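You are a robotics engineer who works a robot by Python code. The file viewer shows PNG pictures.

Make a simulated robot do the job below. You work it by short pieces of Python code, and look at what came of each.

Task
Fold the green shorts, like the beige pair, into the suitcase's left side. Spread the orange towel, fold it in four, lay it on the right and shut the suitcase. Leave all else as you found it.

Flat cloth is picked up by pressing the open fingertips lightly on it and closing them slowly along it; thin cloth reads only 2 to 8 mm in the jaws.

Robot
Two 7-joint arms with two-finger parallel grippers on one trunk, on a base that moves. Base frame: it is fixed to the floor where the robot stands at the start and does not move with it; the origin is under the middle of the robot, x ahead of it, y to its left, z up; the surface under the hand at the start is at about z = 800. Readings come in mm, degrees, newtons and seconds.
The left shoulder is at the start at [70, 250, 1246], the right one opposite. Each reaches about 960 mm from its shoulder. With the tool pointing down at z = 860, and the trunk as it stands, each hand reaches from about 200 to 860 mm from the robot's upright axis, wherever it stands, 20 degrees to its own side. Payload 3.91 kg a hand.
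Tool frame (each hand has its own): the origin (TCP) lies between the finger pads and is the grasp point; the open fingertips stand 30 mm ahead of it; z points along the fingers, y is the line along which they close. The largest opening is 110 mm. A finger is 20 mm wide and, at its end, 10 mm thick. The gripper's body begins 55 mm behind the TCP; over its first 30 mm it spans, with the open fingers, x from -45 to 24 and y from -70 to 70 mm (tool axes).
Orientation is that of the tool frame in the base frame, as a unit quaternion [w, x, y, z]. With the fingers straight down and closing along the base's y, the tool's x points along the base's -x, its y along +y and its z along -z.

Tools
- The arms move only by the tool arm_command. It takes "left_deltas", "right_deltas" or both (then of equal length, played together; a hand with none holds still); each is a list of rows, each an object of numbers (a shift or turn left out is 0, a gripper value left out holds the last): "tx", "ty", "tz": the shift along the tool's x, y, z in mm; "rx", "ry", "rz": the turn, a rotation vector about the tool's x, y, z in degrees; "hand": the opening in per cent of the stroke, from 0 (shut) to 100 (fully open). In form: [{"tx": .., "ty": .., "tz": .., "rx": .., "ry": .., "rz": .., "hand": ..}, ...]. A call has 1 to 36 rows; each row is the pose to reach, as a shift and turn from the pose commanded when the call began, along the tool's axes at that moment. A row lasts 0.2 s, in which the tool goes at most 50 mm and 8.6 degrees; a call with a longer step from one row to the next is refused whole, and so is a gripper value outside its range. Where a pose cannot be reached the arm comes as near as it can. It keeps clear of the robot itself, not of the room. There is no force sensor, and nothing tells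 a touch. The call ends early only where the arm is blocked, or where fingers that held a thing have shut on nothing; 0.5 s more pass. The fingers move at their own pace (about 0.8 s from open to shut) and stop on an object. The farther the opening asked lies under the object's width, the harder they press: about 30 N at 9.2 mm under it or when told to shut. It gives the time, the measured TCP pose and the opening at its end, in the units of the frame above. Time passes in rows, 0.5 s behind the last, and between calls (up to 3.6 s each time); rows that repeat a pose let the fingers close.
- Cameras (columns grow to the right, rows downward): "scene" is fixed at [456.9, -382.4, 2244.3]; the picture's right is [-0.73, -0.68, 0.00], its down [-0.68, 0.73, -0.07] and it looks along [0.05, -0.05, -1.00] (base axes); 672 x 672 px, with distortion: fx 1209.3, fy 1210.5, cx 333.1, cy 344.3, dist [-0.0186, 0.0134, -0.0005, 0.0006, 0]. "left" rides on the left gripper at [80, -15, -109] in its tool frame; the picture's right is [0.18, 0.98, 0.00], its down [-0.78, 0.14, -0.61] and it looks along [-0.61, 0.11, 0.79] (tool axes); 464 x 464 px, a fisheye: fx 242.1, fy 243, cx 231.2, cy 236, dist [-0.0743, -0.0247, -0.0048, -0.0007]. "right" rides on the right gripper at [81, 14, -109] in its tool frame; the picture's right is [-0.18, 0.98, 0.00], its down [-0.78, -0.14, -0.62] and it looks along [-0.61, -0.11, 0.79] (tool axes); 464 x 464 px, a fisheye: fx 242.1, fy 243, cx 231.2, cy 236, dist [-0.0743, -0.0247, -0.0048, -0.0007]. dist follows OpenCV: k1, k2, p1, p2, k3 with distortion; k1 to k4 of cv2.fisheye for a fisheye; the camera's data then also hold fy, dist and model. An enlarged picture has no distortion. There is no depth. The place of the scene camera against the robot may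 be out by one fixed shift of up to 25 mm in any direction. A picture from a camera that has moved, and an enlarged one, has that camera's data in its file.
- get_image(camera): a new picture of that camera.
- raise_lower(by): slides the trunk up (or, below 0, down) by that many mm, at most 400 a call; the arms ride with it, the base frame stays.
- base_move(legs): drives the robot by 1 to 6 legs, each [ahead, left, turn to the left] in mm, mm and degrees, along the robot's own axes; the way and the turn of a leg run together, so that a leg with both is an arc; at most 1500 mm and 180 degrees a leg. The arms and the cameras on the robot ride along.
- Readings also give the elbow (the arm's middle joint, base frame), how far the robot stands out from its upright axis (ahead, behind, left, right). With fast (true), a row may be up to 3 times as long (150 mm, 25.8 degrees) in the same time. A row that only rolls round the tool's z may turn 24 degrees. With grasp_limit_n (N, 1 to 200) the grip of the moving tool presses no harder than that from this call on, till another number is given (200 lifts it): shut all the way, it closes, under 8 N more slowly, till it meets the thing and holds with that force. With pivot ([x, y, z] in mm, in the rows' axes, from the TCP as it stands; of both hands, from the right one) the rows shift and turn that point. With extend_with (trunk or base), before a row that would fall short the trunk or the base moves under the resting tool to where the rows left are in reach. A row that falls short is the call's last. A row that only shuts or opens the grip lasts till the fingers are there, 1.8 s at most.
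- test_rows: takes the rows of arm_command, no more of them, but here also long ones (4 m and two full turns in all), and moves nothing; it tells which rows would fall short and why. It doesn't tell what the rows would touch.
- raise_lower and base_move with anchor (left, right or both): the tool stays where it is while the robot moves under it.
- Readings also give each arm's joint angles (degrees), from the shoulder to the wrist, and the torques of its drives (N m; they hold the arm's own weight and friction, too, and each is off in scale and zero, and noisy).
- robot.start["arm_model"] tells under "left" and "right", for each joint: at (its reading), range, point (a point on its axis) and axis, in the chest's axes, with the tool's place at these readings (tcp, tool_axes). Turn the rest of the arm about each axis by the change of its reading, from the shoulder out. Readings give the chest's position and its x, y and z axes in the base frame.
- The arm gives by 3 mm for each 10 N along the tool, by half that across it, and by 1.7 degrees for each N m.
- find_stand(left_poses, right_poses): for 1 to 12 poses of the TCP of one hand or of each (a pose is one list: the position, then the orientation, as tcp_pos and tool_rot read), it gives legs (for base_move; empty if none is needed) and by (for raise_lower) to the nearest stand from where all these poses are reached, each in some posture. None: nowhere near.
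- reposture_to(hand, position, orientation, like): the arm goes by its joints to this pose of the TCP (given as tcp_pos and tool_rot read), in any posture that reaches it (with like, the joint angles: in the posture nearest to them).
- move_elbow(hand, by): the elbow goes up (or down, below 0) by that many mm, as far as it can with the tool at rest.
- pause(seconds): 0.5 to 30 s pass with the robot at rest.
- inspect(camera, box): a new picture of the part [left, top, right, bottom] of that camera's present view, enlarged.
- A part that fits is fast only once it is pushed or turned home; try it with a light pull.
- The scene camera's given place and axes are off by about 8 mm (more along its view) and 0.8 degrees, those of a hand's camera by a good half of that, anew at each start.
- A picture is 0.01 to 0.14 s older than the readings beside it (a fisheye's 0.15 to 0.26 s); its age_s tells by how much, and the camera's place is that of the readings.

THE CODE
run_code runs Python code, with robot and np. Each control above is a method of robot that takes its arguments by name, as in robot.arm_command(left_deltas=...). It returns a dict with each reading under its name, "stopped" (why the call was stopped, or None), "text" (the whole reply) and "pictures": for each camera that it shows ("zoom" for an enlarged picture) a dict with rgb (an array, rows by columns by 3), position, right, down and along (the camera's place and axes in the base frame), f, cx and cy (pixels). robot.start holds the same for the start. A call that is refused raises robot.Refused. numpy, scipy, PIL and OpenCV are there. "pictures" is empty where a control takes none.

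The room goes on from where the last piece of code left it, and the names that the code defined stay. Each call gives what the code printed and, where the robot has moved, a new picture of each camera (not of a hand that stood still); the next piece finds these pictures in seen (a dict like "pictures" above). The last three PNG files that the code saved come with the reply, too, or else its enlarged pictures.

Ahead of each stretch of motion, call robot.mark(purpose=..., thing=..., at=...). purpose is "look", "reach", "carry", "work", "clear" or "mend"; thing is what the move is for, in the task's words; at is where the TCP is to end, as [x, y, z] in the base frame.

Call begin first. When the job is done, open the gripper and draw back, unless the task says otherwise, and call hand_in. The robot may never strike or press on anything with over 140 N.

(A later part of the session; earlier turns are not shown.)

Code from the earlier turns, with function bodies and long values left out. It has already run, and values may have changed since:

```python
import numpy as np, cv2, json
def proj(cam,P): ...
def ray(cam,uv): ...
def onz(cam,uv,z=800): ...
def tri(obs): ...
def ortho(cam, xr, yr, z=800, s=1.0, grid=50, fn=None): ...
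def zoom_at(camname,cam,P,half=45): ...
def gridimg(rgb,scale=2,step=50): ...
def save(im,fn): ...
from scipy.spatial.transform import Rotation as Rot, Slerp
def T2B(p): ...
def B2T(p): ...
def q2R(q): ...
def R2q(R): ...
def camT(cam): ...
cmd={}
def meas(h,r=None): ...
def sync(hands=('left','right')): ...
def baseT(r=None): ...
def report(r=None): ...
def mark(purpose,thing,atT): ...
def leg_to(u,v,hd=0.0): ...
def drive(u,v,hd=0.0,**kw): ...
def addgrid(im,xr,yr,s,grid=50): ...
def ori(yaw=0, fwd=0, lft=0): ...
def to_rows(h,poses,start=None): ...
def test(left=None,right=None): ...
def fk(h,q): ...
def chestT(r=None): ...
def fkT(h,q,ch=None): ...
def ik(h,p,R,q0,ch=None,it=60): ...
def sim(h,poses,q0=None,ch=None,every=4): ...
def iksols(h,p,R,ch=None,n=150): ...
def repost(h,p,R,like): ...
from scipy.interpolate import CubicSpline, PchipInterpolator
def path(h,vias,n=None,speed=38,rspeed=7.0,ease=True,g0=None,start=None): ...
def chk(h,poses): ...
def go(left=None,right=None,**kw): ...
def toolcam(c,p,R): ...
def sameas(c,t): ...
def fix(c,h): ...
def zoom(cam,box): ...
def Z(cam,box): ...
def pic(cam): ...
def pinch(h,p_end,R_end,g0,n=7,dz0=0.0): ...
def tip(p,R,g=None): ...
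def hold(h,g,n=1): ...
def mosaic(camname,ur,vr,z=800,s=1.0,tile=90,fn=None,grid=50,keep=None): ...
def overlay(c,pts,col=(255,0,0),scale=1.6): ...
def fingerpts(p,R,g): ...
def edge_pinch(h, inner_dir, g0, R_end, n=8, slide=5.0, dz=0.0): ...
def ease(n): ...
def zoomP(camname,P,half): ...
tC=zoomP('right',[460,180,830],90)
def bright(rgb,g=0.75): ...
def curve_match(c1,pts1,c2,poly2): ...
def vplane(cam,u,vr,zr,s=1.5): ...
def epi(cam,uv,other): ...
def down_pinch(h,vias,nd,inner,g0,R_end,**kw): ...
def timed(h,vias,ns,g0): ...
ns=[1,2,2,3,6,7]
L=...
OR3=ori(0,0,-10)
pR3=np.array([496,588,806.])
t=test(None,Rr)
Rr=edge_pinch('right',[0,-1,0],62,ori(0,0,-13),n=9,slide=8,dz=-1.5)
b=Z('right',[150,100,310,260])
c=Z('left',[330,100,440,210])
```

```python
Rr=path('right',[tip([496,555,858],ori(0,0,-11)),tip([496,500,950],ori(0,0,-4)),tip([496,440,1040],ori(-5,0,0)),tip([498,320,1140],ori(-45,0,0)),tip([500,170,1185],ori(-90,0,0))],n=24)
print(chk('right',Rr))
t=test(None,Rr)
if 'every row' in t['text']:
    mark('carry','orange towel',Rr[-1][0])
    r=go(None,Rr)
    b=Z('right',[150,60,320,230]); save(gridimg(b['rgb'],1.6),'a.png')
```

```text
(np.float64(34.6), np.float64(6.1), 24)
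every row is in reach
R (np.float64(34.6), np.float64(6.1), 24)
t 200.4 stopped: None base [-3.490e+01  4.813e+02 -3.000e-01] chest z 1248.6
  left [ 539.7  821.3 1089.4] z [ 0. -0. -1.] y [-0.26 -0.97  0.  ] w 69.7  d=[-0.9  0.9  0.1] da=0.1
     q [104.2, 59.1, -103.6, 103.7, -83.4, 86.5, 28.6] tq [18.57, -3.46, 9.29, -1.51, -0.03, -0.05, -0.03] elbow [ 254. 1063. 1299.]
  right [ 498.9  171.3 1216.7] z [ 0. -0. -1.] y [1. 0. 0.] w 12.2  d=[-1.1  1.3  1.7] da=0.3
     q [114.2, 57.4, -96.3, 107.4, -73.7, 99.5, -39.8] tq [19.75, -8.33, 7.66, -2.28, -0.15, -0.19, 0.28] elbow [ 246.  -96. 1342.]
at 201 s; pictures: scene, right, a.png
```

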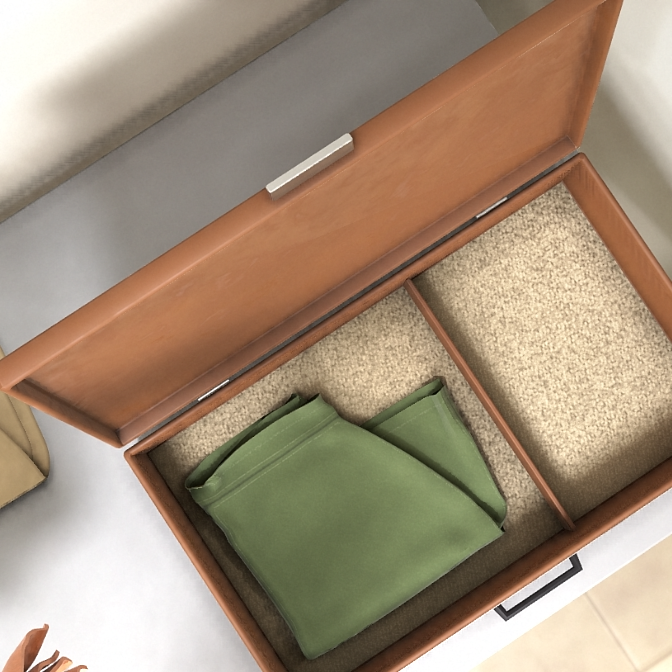

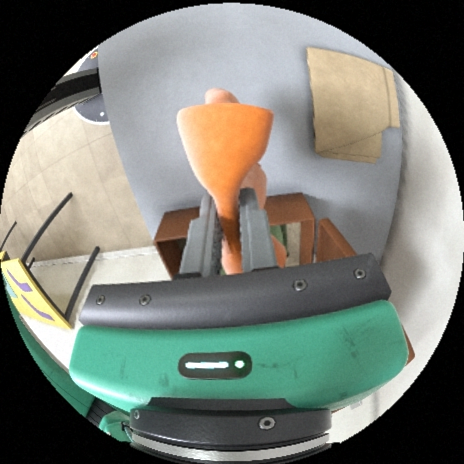

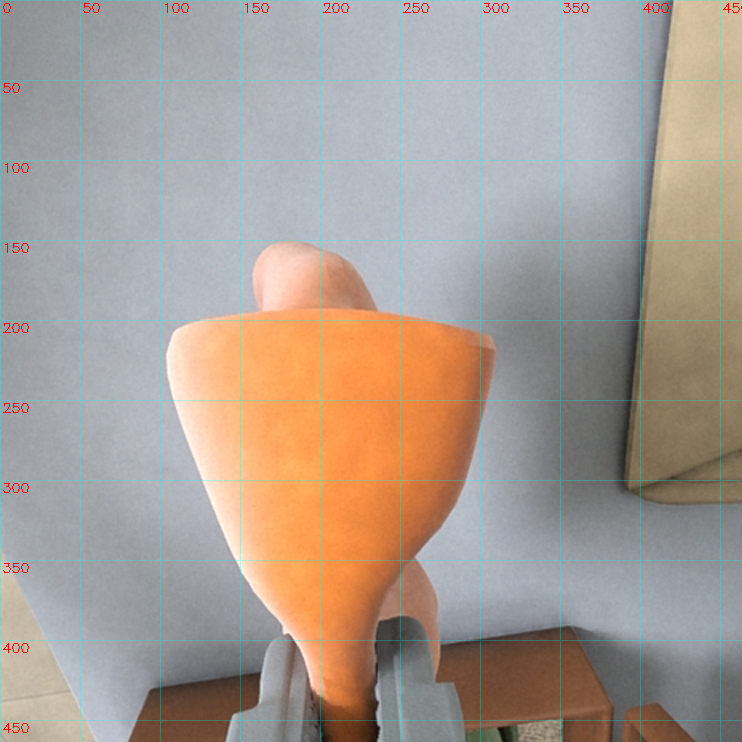

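```python
mark('carry','orange towel',[394,-320,1216])
r=drive(-135,-10,0)
zs=Z('scene',[330,400,600,670]); save(gridimg(bright(zs['rgb']),1.4),'a.png')
c=pic('left'); save(gridimg(bright(c['rgb']),2),'b.png')
```

```text
leg [-98.9, -491.5, 0.3]
t 204.6 stopped: None base [-133.7  -13.9    1. ] chest z 1248.6
  left [ 437.4  334.  1090.1] z [ 0. -0. -1.] y [-0.24 -0.97  0.  ] w 69.7  d=[0. 0. 0.] da=0.0
     q [104.2, 59.1, -103.6, 103.7, -83.4, 86.6, 28.7] tq [18.86, -3.61, 9.11, -1.55, -0.04, -0.05, -0.07] elbow [ 148.  572. 1299.]
  right [ 407.9 -316.4 1216.3] z [ 0. -0. -1.] y [1.   0.02 0.  ] w 12.2  d=[0. 0. 0.] da=0.0
     q [114.1, 57.5, -96.3, 107.4, -73.8, 99.4, -39.7] tq [19.84, -8.01, 7.5, -2.15, 0.02, -0.24, 0.27] elbow [ 160. -588. 1342.]
at 206 s; pictures: scene, right, left, a.png, b.png
```

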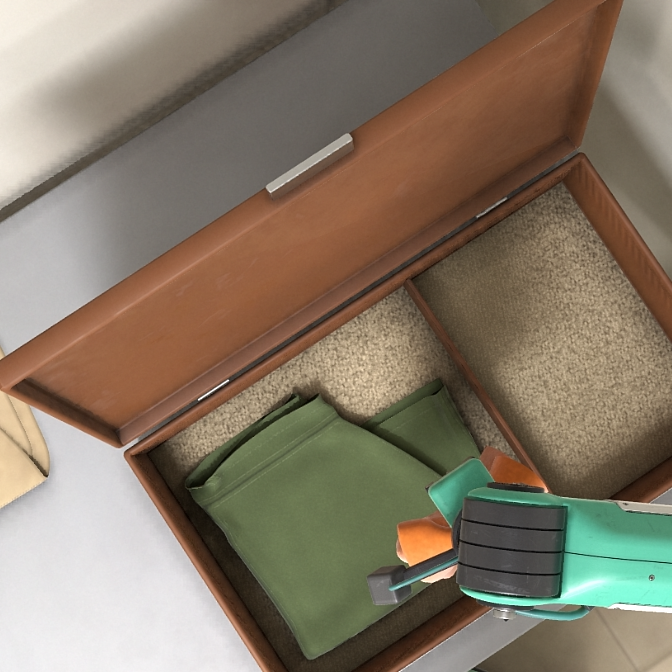

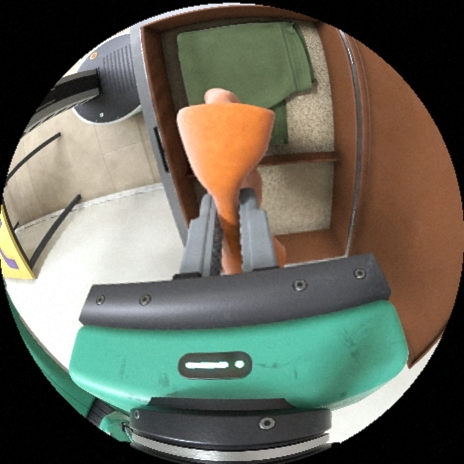

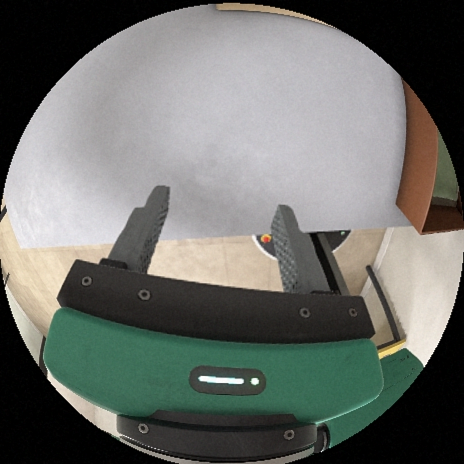

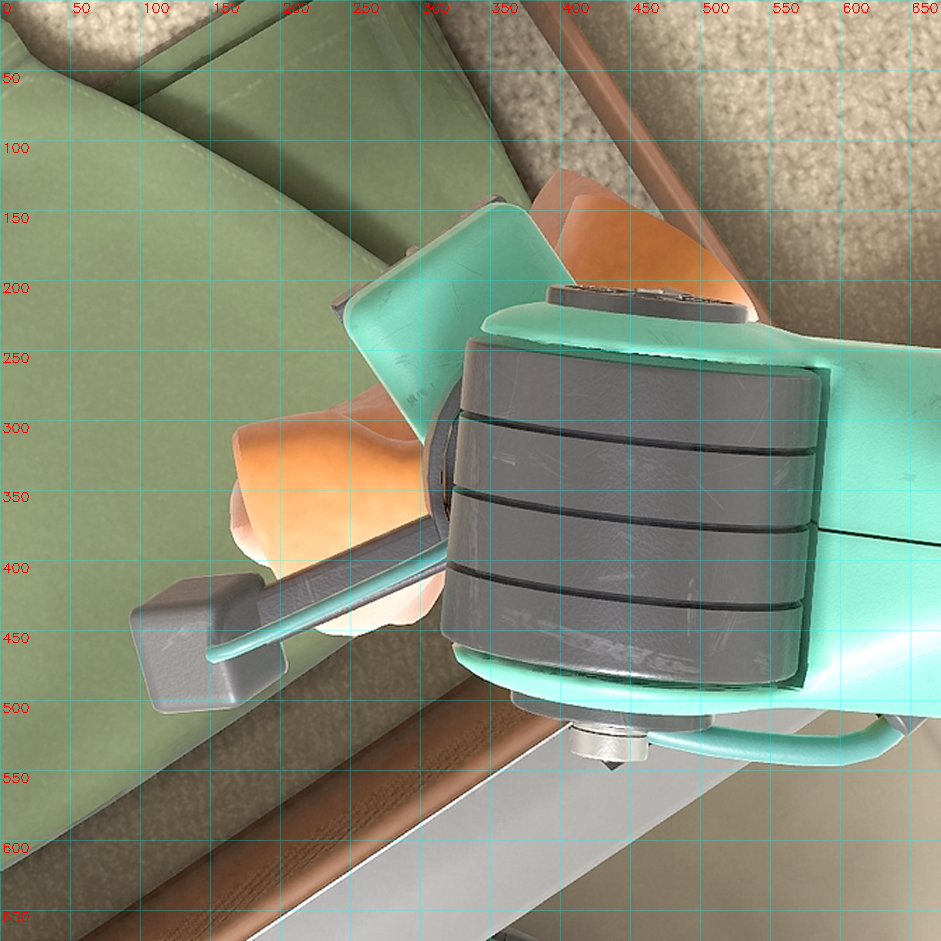

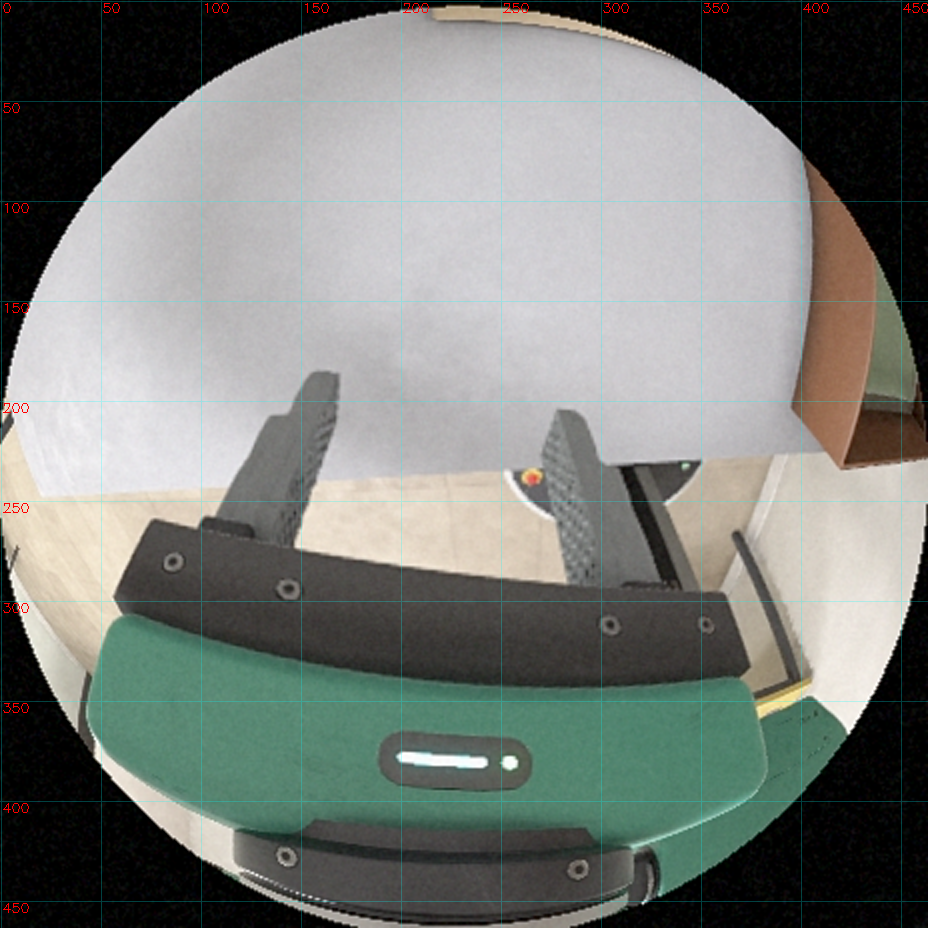

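```python
cr=pic('right'); save(ortho(cr,(250,700),(-700,-40),z=812,s=1.4),'a.png')
vt=-541
Rr=path('right',[tip([500,-480,1180],ori(-90,4)),tip([555,vt,1130],ori(-90,8)),tip([586,vt,1060],ori(-90,10)),tip([588,vt,1024],ori(-90,11))],n=15)
arc=[(545,1008,13),(490,980,14),(435,925,14),(400,875,12),(385,848,9)]
Rf=[tip([u,vt,z],ori(-90,t)) for u,z,t in arc]
t=test(None,Rr+Rf); sim('right',Rr+Rf,every=5)
```

```text
every row is in reach
right 4 [ 466. -432. 1214.] [112.  62. -98.  92. -80.  99. -59.] err 0.0 0.0 elbow [ 138. -603. 1325.]
right 9 [ 547. -540. 1165.] [104.  60. -96.  71. -87.  90. -78.] err 0.0 0.0 elbow [ 159. -595. 1301.]
right 14 [ 582. -541. 1053.] [ 92.  58. -96.  67. -89.  76. -80.] err 0.1 0.0 elbow [ 179. -586. 1258.]
right 19 [ 380. -541.  878.] [  77.   80. -104.  100. -101.   56.  -65.] err 0.0 0.0 elbow [  35. -651. 1225.]
at 206 s; pictures: scene, a.png
```

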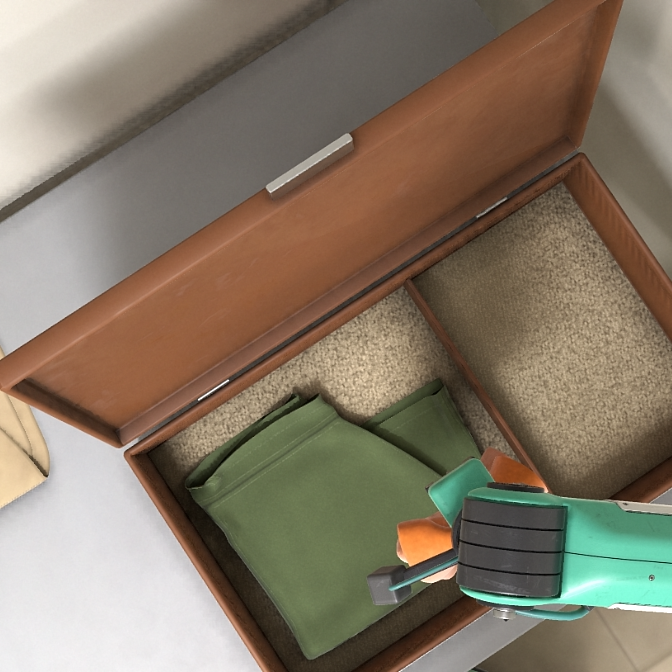

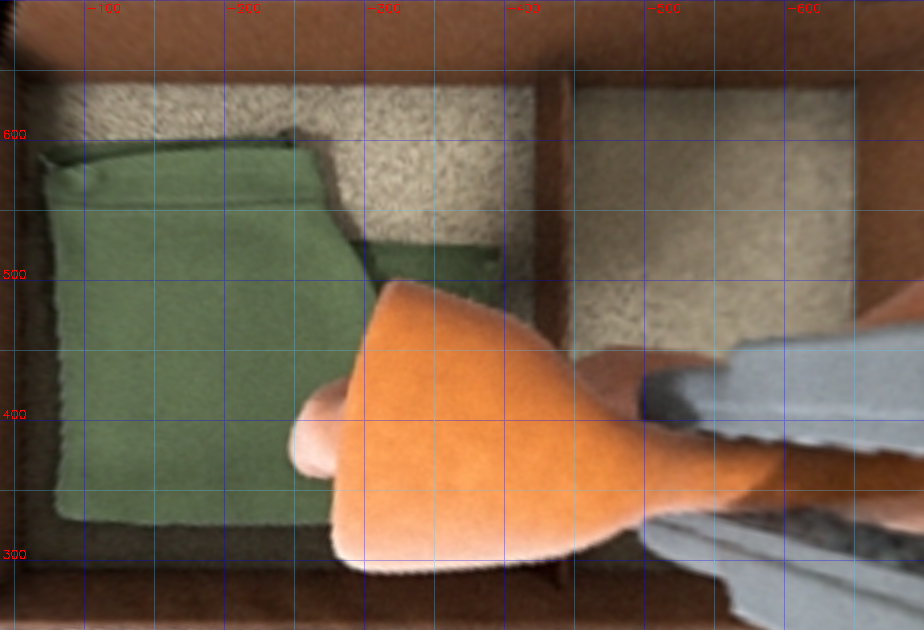

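```python
mark('carry','orange towel',Rr[-1][0])
r=go(None,Rr)
zs=Z('scene',[420,160,640,380]); save(gridimg(bright(zs['rgb']),1.4),'a.png')
b=Z('right',[150,60,320,230]); save(gridimg(bright(b['rgb']),1.6),'b.png')
```

```text
R (np.float64(34.0), np.float64(1.3), 15)
t 209.9 stopped: None base [-133.7  -13.9    1. ] chest z 1248.2
  left [ 437.4  334.3 1090. ] z [ 0. -0. -1.] y [-0.24 -0.97  0.  ] w 69.7  d=[ 0.   0.3 -0.1] da=0.0
     q [104.3, 59.1, -103.6, 103.8, -83.3, 86.7, 28.7] tq [18.18, -3.83, 9.21, -1.75, -0.01, -0.07, -0.1] elbow [ 147.  573. 1299.]
  right [ 582.  -541.2 1053.2] z [ 0.19  0.   -0.98] y [ 0.98 -0.    0.19] w 12.2  d=[-0.3 -0.2 -0.2] da=0.4
     q [95.5, 58.0, -100.0, 68.3, -87.3, 75.3, -79.0] tq [24.46, -4.53, 7.67, -0.92, -0.06, -0.45, 0.07] elbow [ 175. -589. 1267.]
at 211 s; pictures: scene, right, a.png, b.png
```

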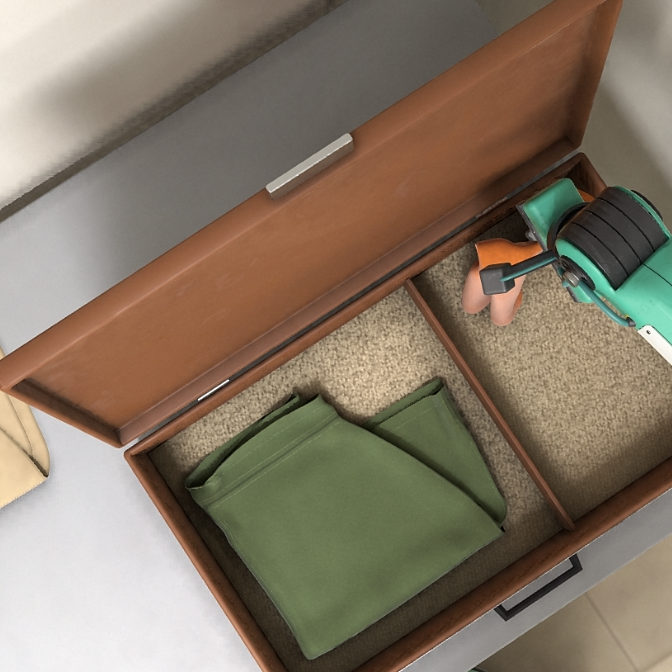

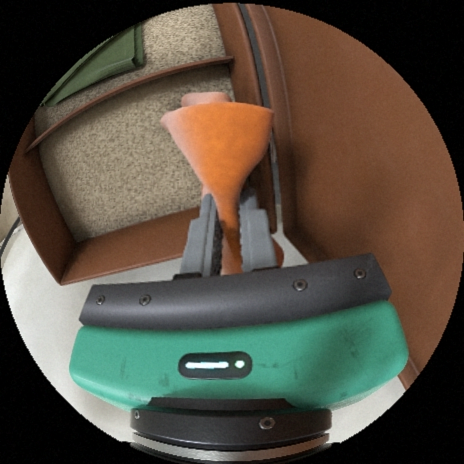

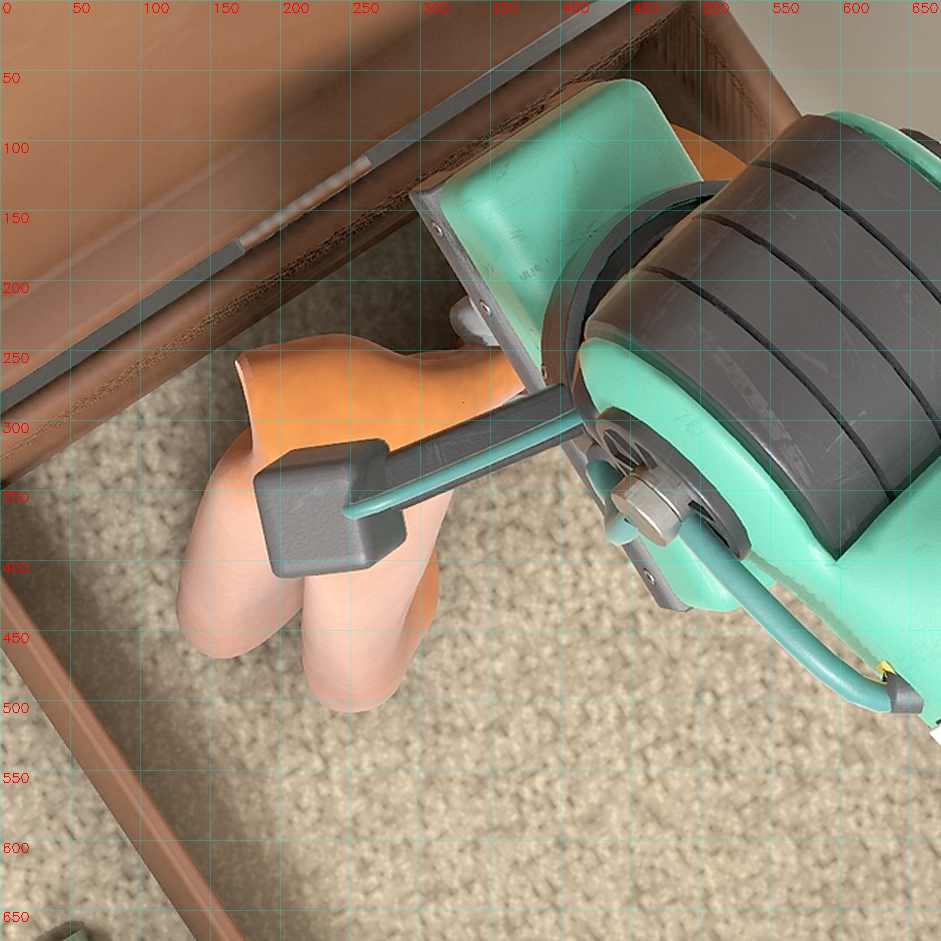

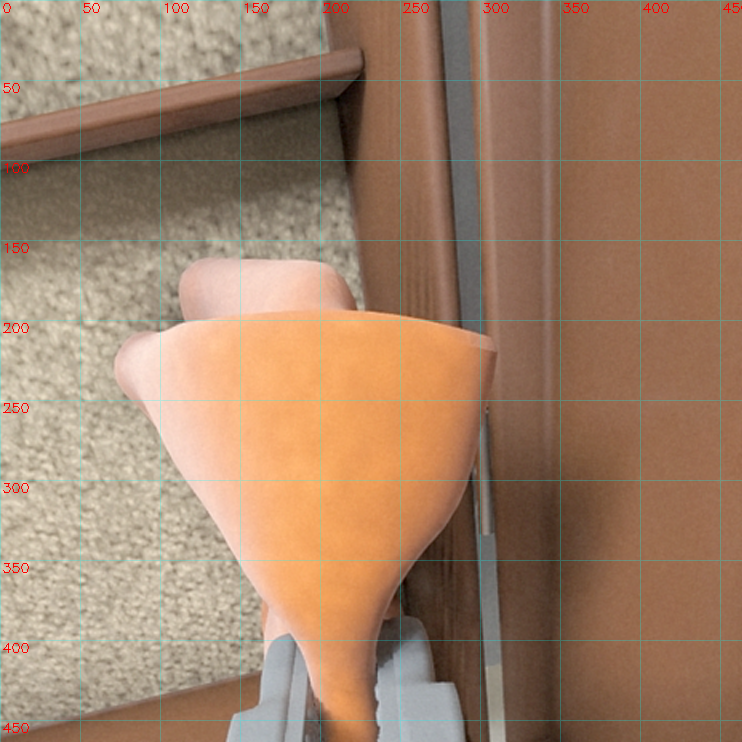

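```python
print(tri([(zs,(150,460)),(b,(118,170))]),tri([(zs,(245,503)),(b,(75,222))]))
for z in (812,830): print(onz(b,(118,170),z).round(0),onz(b,(75,222),z).round(0),onz(zs,(150,460),z).round(0),onz(zs,(245,503),z).round(0))
```

```text
(array([ 571.9, -468.9,  859.4]), array([1.5, 1.5])) (array([ 538.7, -490.8,  846. ]), array([2.2, 2.2]))
[ 573. -470.  812.] [ 536. -492.  812.] [ 572. -476.  812.] [ 538. -498.  812.]
[ 573. -469.  830.] [ 538. -490.  830.] [ 571. -474.  830.] [ 537. -495.  830.]
at 211 s; pictures: none, as the robot has not moved
```

```python
arc=[(612,1018,12),(612,1000,13),(570,998,14),(520,992,15),(465,966,15),(420,921,14),(394,875,11),(380,848,8)]
Rr=path('right',[tip([u,vt,z],ori(-90,t)) for u,z,t in arc],n=21)
t=test(None,Rr)
if 'every row' in t['text']:
    mark('carry','orange towel',Rr[-1][0])
    r=go(None,Rr)
    save(mosaic('scene',(270,670),(-700,-380),z=820,s=2,tile=250),'a.png')
```

```text
every row is in reach
R (np.float64(21.8), np.float64(1.5), 21)
t 215.7 stopped: None base [-133.7  -13.9    1. ] chest z 1248.9
  left [ 437.4  334.3 1089.8] z [ 0. -0. -1.] y [-0.24 -0.97  0.  ] w 69.7  d=[ 0.   0.2 -0.3] da=0.0
     q [104.2, 59.0, -103.6, 103.6, -83.4, 86.5, 28.6] tq [18.74, -3.25, 9.46, -1.87, 0.02, -0.07, -0.11] elbow [ 148.  572. 1299.]
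  right [ 376.1 -540.5  877.7] z [ 0.14 -0.   -0.99] y [ 0.99 -0.    0.14] w 12.2  d=[ 0.3  0.5 -0. ] da=0.3
     q [84.0, 80.1, -111.0, 101.1, -100.9, 56.3, -64.2] tq [12.61, -0.81, 6.88, 0.32, -0.03, -0.26, 0.13] elbow [  34. -653. 1233.]
at 216 s; pictures: scene, right, a.png
```

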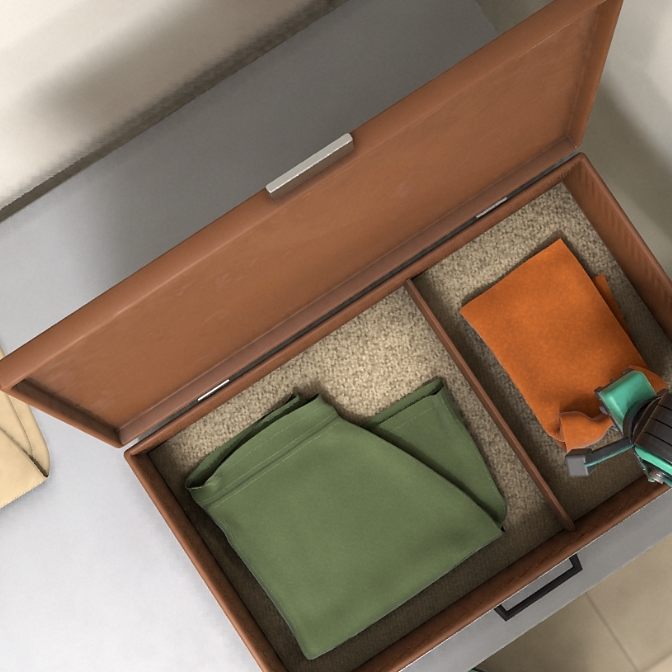

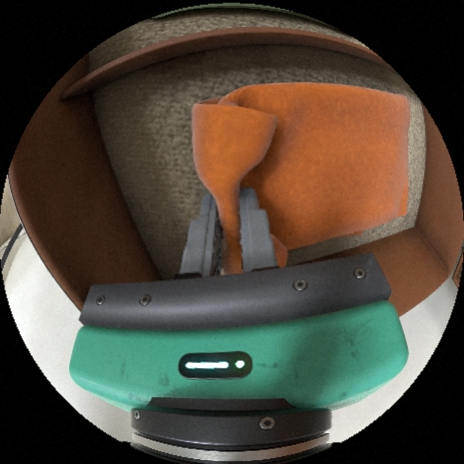

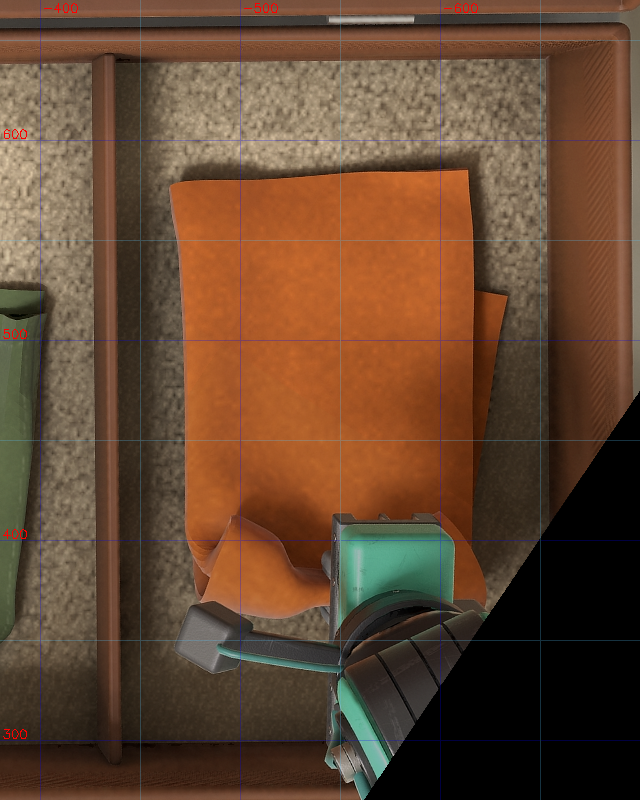

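```python
up=[(388,905,4),(390,985,-3),(374,1052,-9),(350,1040,-12),(346,1012,-12)]
arc2=[(390,1003,-14),(440,993,-15),(495,962,-15),(535,915,-14),(555,875,-12),(564,846,-10)]
Rr=path('right',[tip([u,vt,z],ori(-90,t)) for u,z,t in up],n=15)
Rf=[tip([u,vt,z],ori(-90,t)) for u,z,t in arc2]
t=test(None,Rr+Rf); sim('right',Rr+Rf,every=5)
if 'every row' in t['text']:
    mark('mend','orange towel',Rr[-1][0])
    r=go(None,Rr)
    zs=Z('scene',[500,330,672,530]); save(gridimg(bright(zs['rgb']),1.4),'a.png')
    b=Z('right',[150,60,320,230]); save(gridimg(bright(b['rgb']),1.6),'b.png')
```

```text
every row is in reach
right 4 [ 388. -541.  959.] [  93.   79. -108.   99.  -93.   73.  -69.] err 0.0 0.0 elbow [  42. -650. 1248.]
right 9 [ 386. -541. 1066.] [ 104.   77. -105.   96.  -85.   94.  -70.] err 0.0 0.0 elbow [  54. -646. 1270.]
right 14 [ 352. -541. 1041.] [ 102.   79. -107.   99.  -84.   96.  -70.] err 0.1 0.0 elbow [  40. -650. 1263.]
right 19 [ 561. -541.  904.] [  82.   43. -105.   42.  -78.   84.  -91.] err 0.0 0.0 elbow [ 248. -516. 1202.]
right 20 [ 569. -541.  876.] [  79.   41. -105.   38.  -78.   80.  -93.] err 0.0 0.0 elbow [ 254. -505. 1185.]
R (np.float64(24.3), np.float64(2.1), 15)
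t 219.1 stopped: None base [-133.7  -13.9    1. ] chest z 1248.5
  left [ 437.6  334.1 1089.8] z [ 0. -0. -1.] y [-0.24 -0.97  0.  ] w 69.7  d=[ 0.2  0.  -0.3] da=0.0
     q [104.2, 59.0, -103.6, 103.6, -83.3, 86.6, 28.6] tq [18.83, -2.72, 9.4, -1.38, -0.02, -0.03, -0.1] elbow [ 148.  572. 1299.]
  right [ 352.7 -540.7 1041. ] z [-0.21 -0.   -0.98] y [ 0.98 -0.   -0.21] w 12.0  d=[ 0.5  0.3 -0.3] da=0.1
     q [98.6, 80.0, -102.8, 100.3, -85.1, 96.7, -69.0] tq [14.62, -5.3, 7.74, -0.24, 0.09, 0.06, 0.02] elbow [  36. -654. 1258.]
at 220 s; pictures: scene, right, a.png, b.png
```

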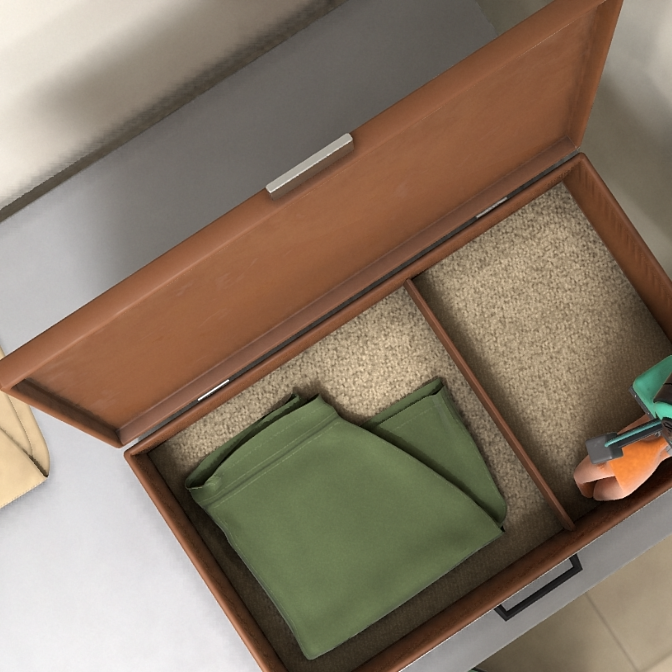

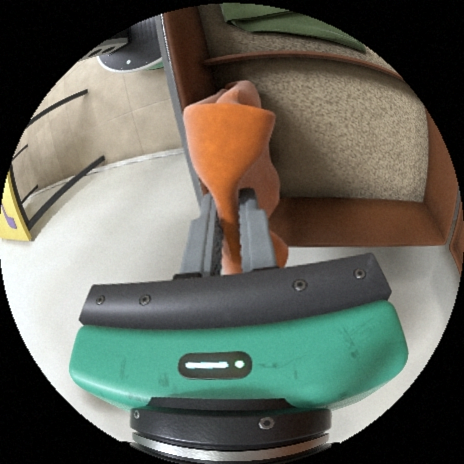

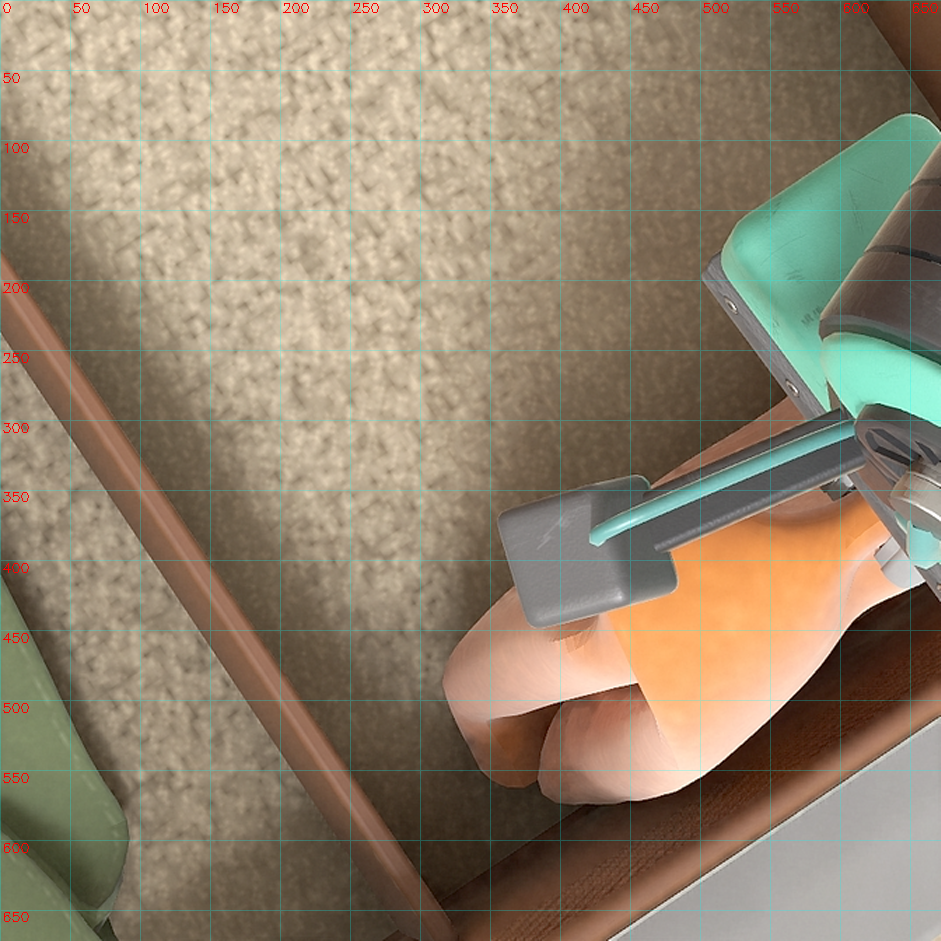

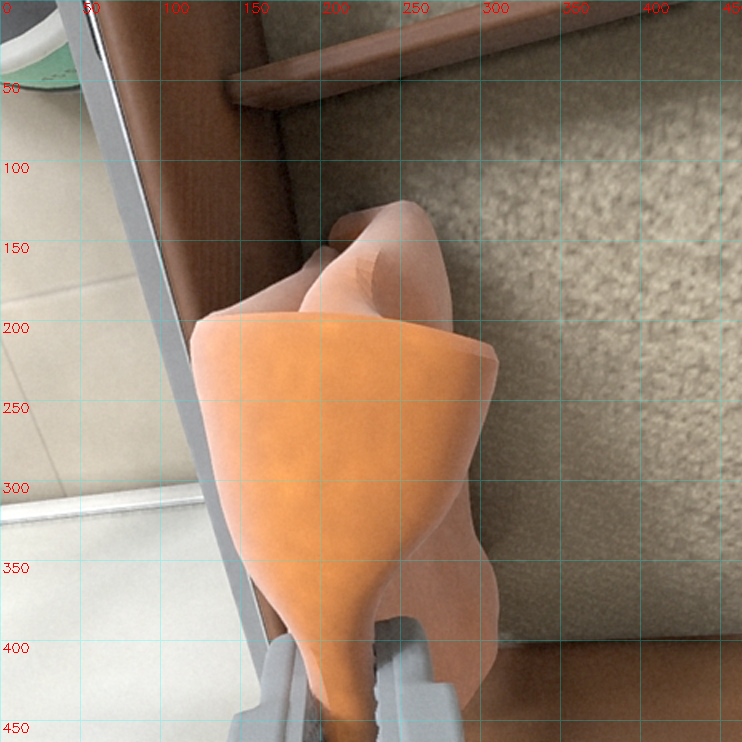

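```python
Rr=path('right',[tip([u,vt,z],ori(-90,t)) for u,z,t in arc2],n=16)
mark('carry','orange towel',Rr[-1][0])
r=go(None,Rr)
save(mosaic('scene',(270,670),(-700,-380),z=820,s=2,tile=250),'a.png')
cr=pic('right'); save(ortho(cr,(270,670),(-700,-380),z=820,s=2),'b.png')
```

```text
R (np.float64(21.2), np.float64(1.1), 16)
t 224.5 stopped: None base [-133.7  -13.9    1. ] chest z 1248.2
  left [ 437.6  334.7 1090. ] z [ 0. -0. -1.] y [-0.24 -0.97  0.  ] w 69.7  d=[ 0.2  0.7 -0.1] da=0.1
     q [104.3, 59.1, -103.6, 103.8, -83.3, 86.6, 28.7] tq [18.44, -3.71, 9.35, -1.64, -0.07, -0.06, -0.07] elbow [ 147.  573. 1299.]
  right [ 569.8 -540.9  876.2] z [-0.18 -0.   -0.98] y [ 0.98 -0.   -0.18] w 12.0  d=[0.6 0.1 0.7] da=0.3
     q [78.8, 42.4, -102.0, 41.4, -81.0, 80.8, -90.8] tq [26.95, 1.13, 3.43, -1.42, -0.06, -0.09, 0.0] elbow [ 248. -515. 1185.]
at 225 s; pictures: scene, right, a.png, b.png
```

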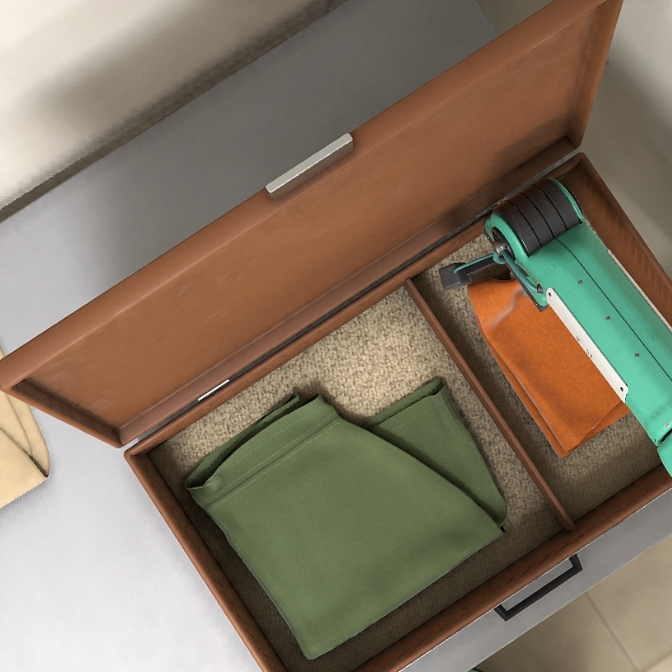

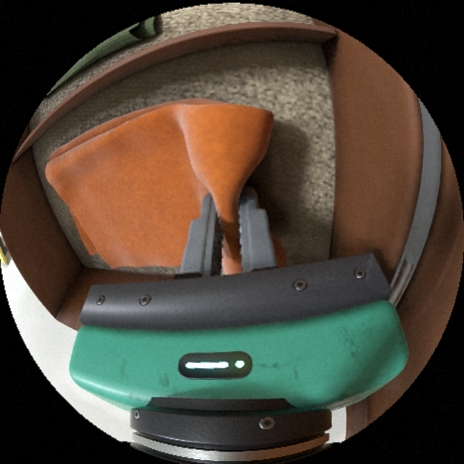

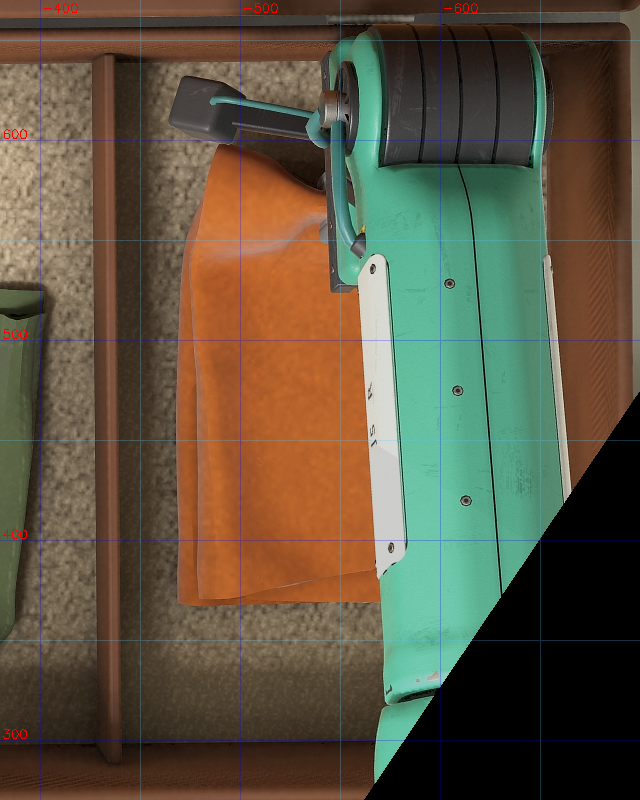

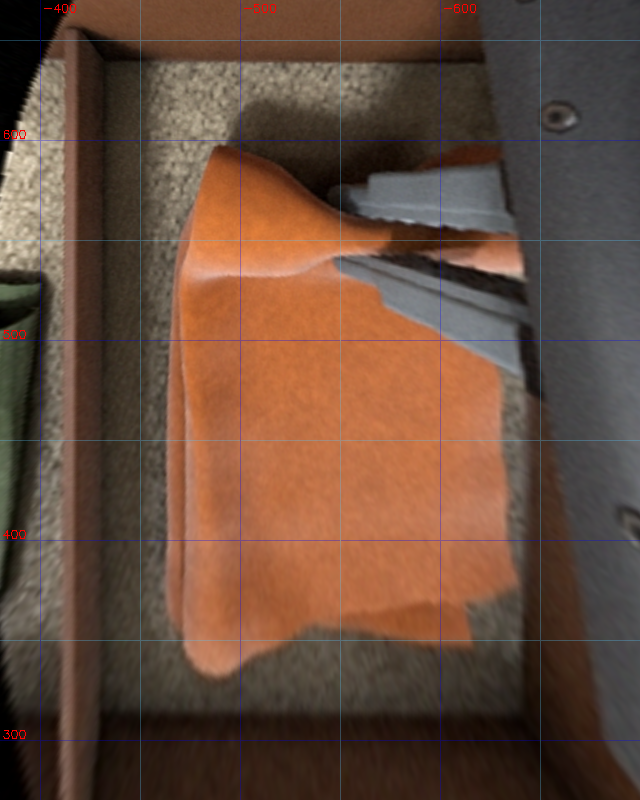

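```python
Rr=timed('right',[tip([565,vt,846],ori(-90,-9),24),tip([573,vt,850],ori(-90,-2),38),tip([570,vt,900],ori(-90,0),46),tip([530,-490,1030],ori(-90,6),52),tip([490,-400,1170],ori(-90,15),56)],[1,3,2,4,6],24)
print(chk('right',Rr))
t=test(None,Rr)
if 'every row' in t['text']:
    mark('clear','orange towel',Rr[-1][0])
    r=go(None,Rr)
    save(mosaic('scene',(270,670),(-700,-380),z=820,s=2,tile=250),'a.png')
    zs=Z('scene',[250,110,370,230]); save(gridimg(zs['rgb'],1.4),'b.png')
```

```text
(np.float64(40.3), np.float64(2.3), 16)
every row is in reach
R (np.float64(40.3), np.float64(2.3), 16)
t 228.3 stopped: None base [-133.7  -13.9    1. ] chest z 1248.3
  left [ 437.7  334.6 1089.9] z [ 0. -0. -1.] y [-0.24 -0.97  0.  ] w 69.7  d=[ 0.4  0.6 -0.2] da=0.1
     q [104.2, 59.0, -103.6, 103.7, -83.3, 86.6, 28.6] tq [18.57, -3.44, 9.35, -1.45, -0.01, -0.12, -0.08] elbow [ 148.  572. 1299.]
  right [ 481.4 -400.2 1199.6] z [ 0.26 -0.   -0.97] y [ 0.97 -0.    0.26] w 55.2  d=[-0.8 -0.2  0.6] da=0.2
     q [109.2, 63.8, -94.3, 101.1, -88.7, 88.9, -52.0] tq [18.85, -7.41, 7.94, -1.84, -0.07, -0.49, 0.02] elbow [ 132. -611. 1311.]
at 228 s; pictures: scene, right, a.png, b.png
```

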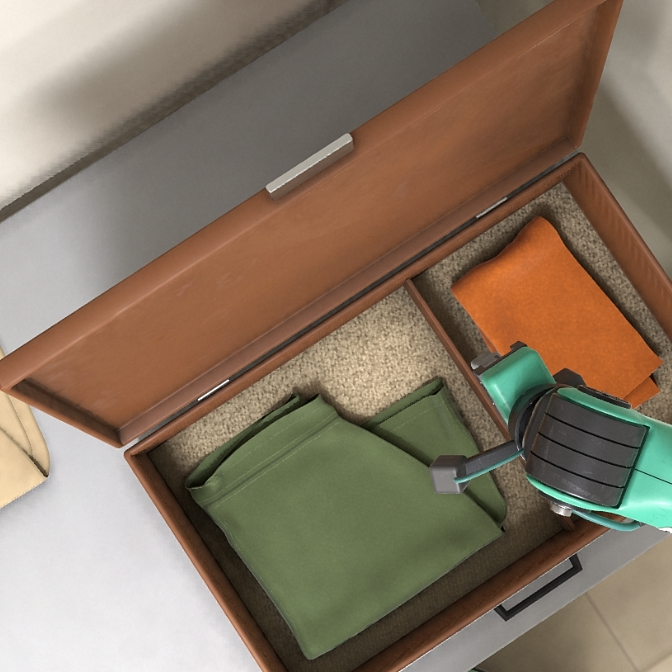

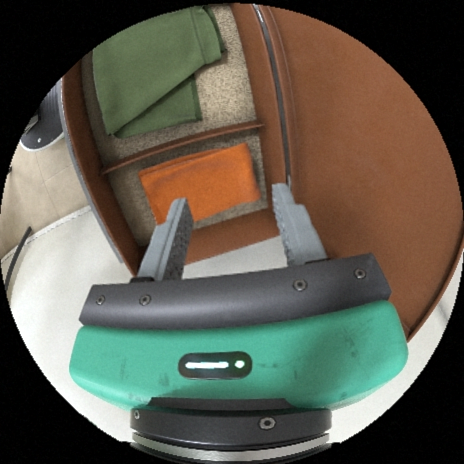

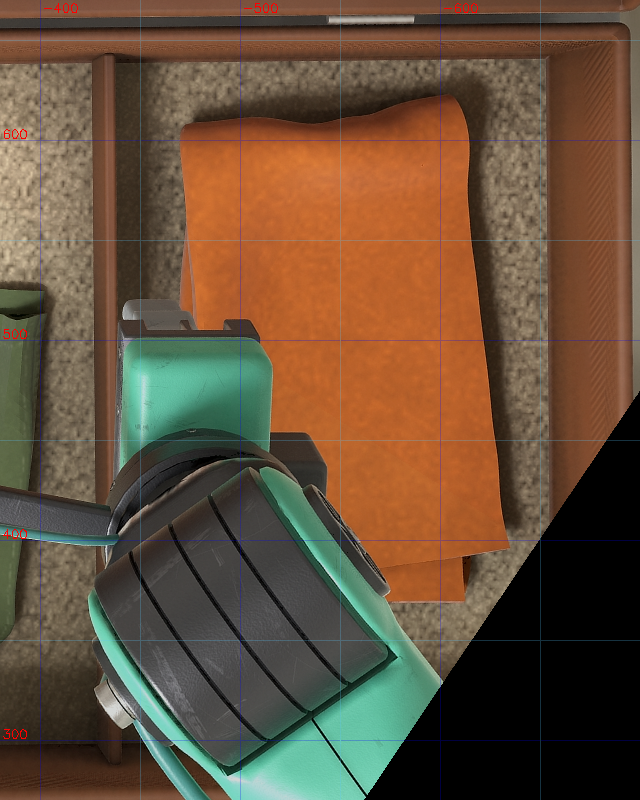

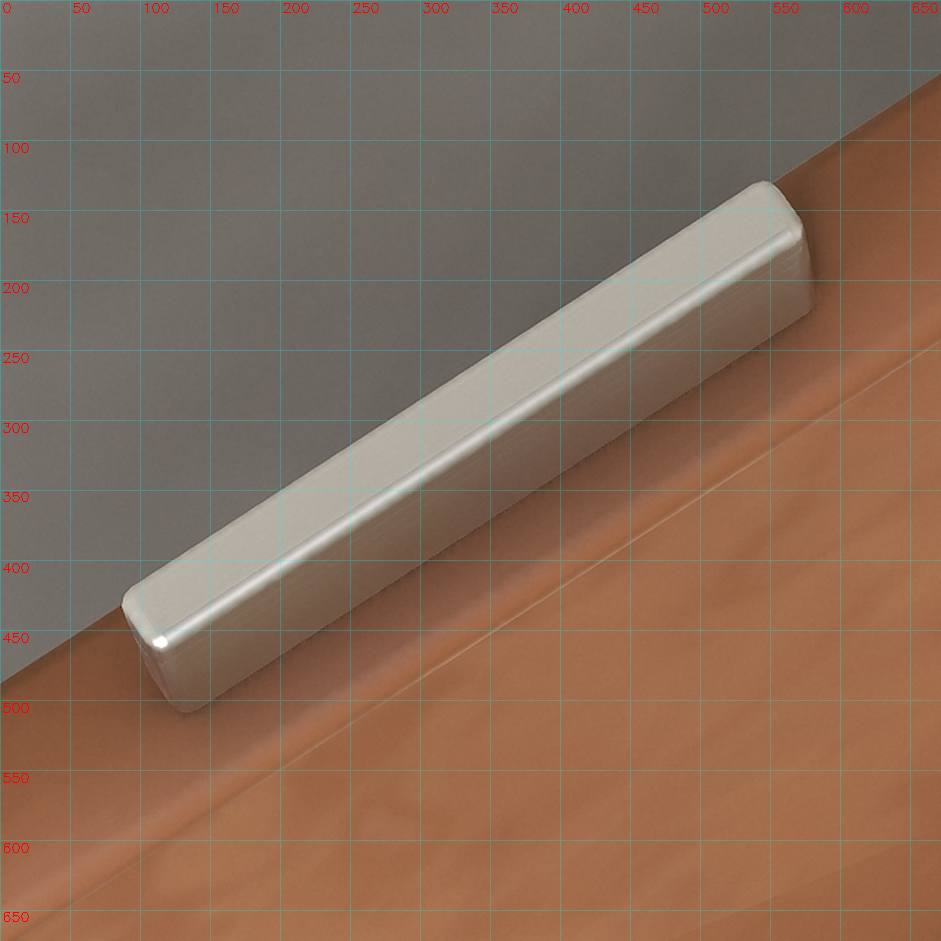

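```python
tab=zs
a=mosaic('right',(330,650),(-670,-430),z=822,s=3,tile=70); b=mosaic('scene',(330,650),(-670,-430),z=822,s=3,tile=110)
save(bright(np.hstack([a,b])),'a.png')
c=Z('right',[128,150,208,230]); save(gridimg(bright(c['rgb']),2),'b.png')
d=Z('right',[330,60,464,330]); save(np.hstack([gridimg(bright(d['rgb']),1.7),gridimg(bright(tC['rgb']),1.7)]),'c.png')
```

```text
at 228 s; pictures: a.png, b.png, c.png
```

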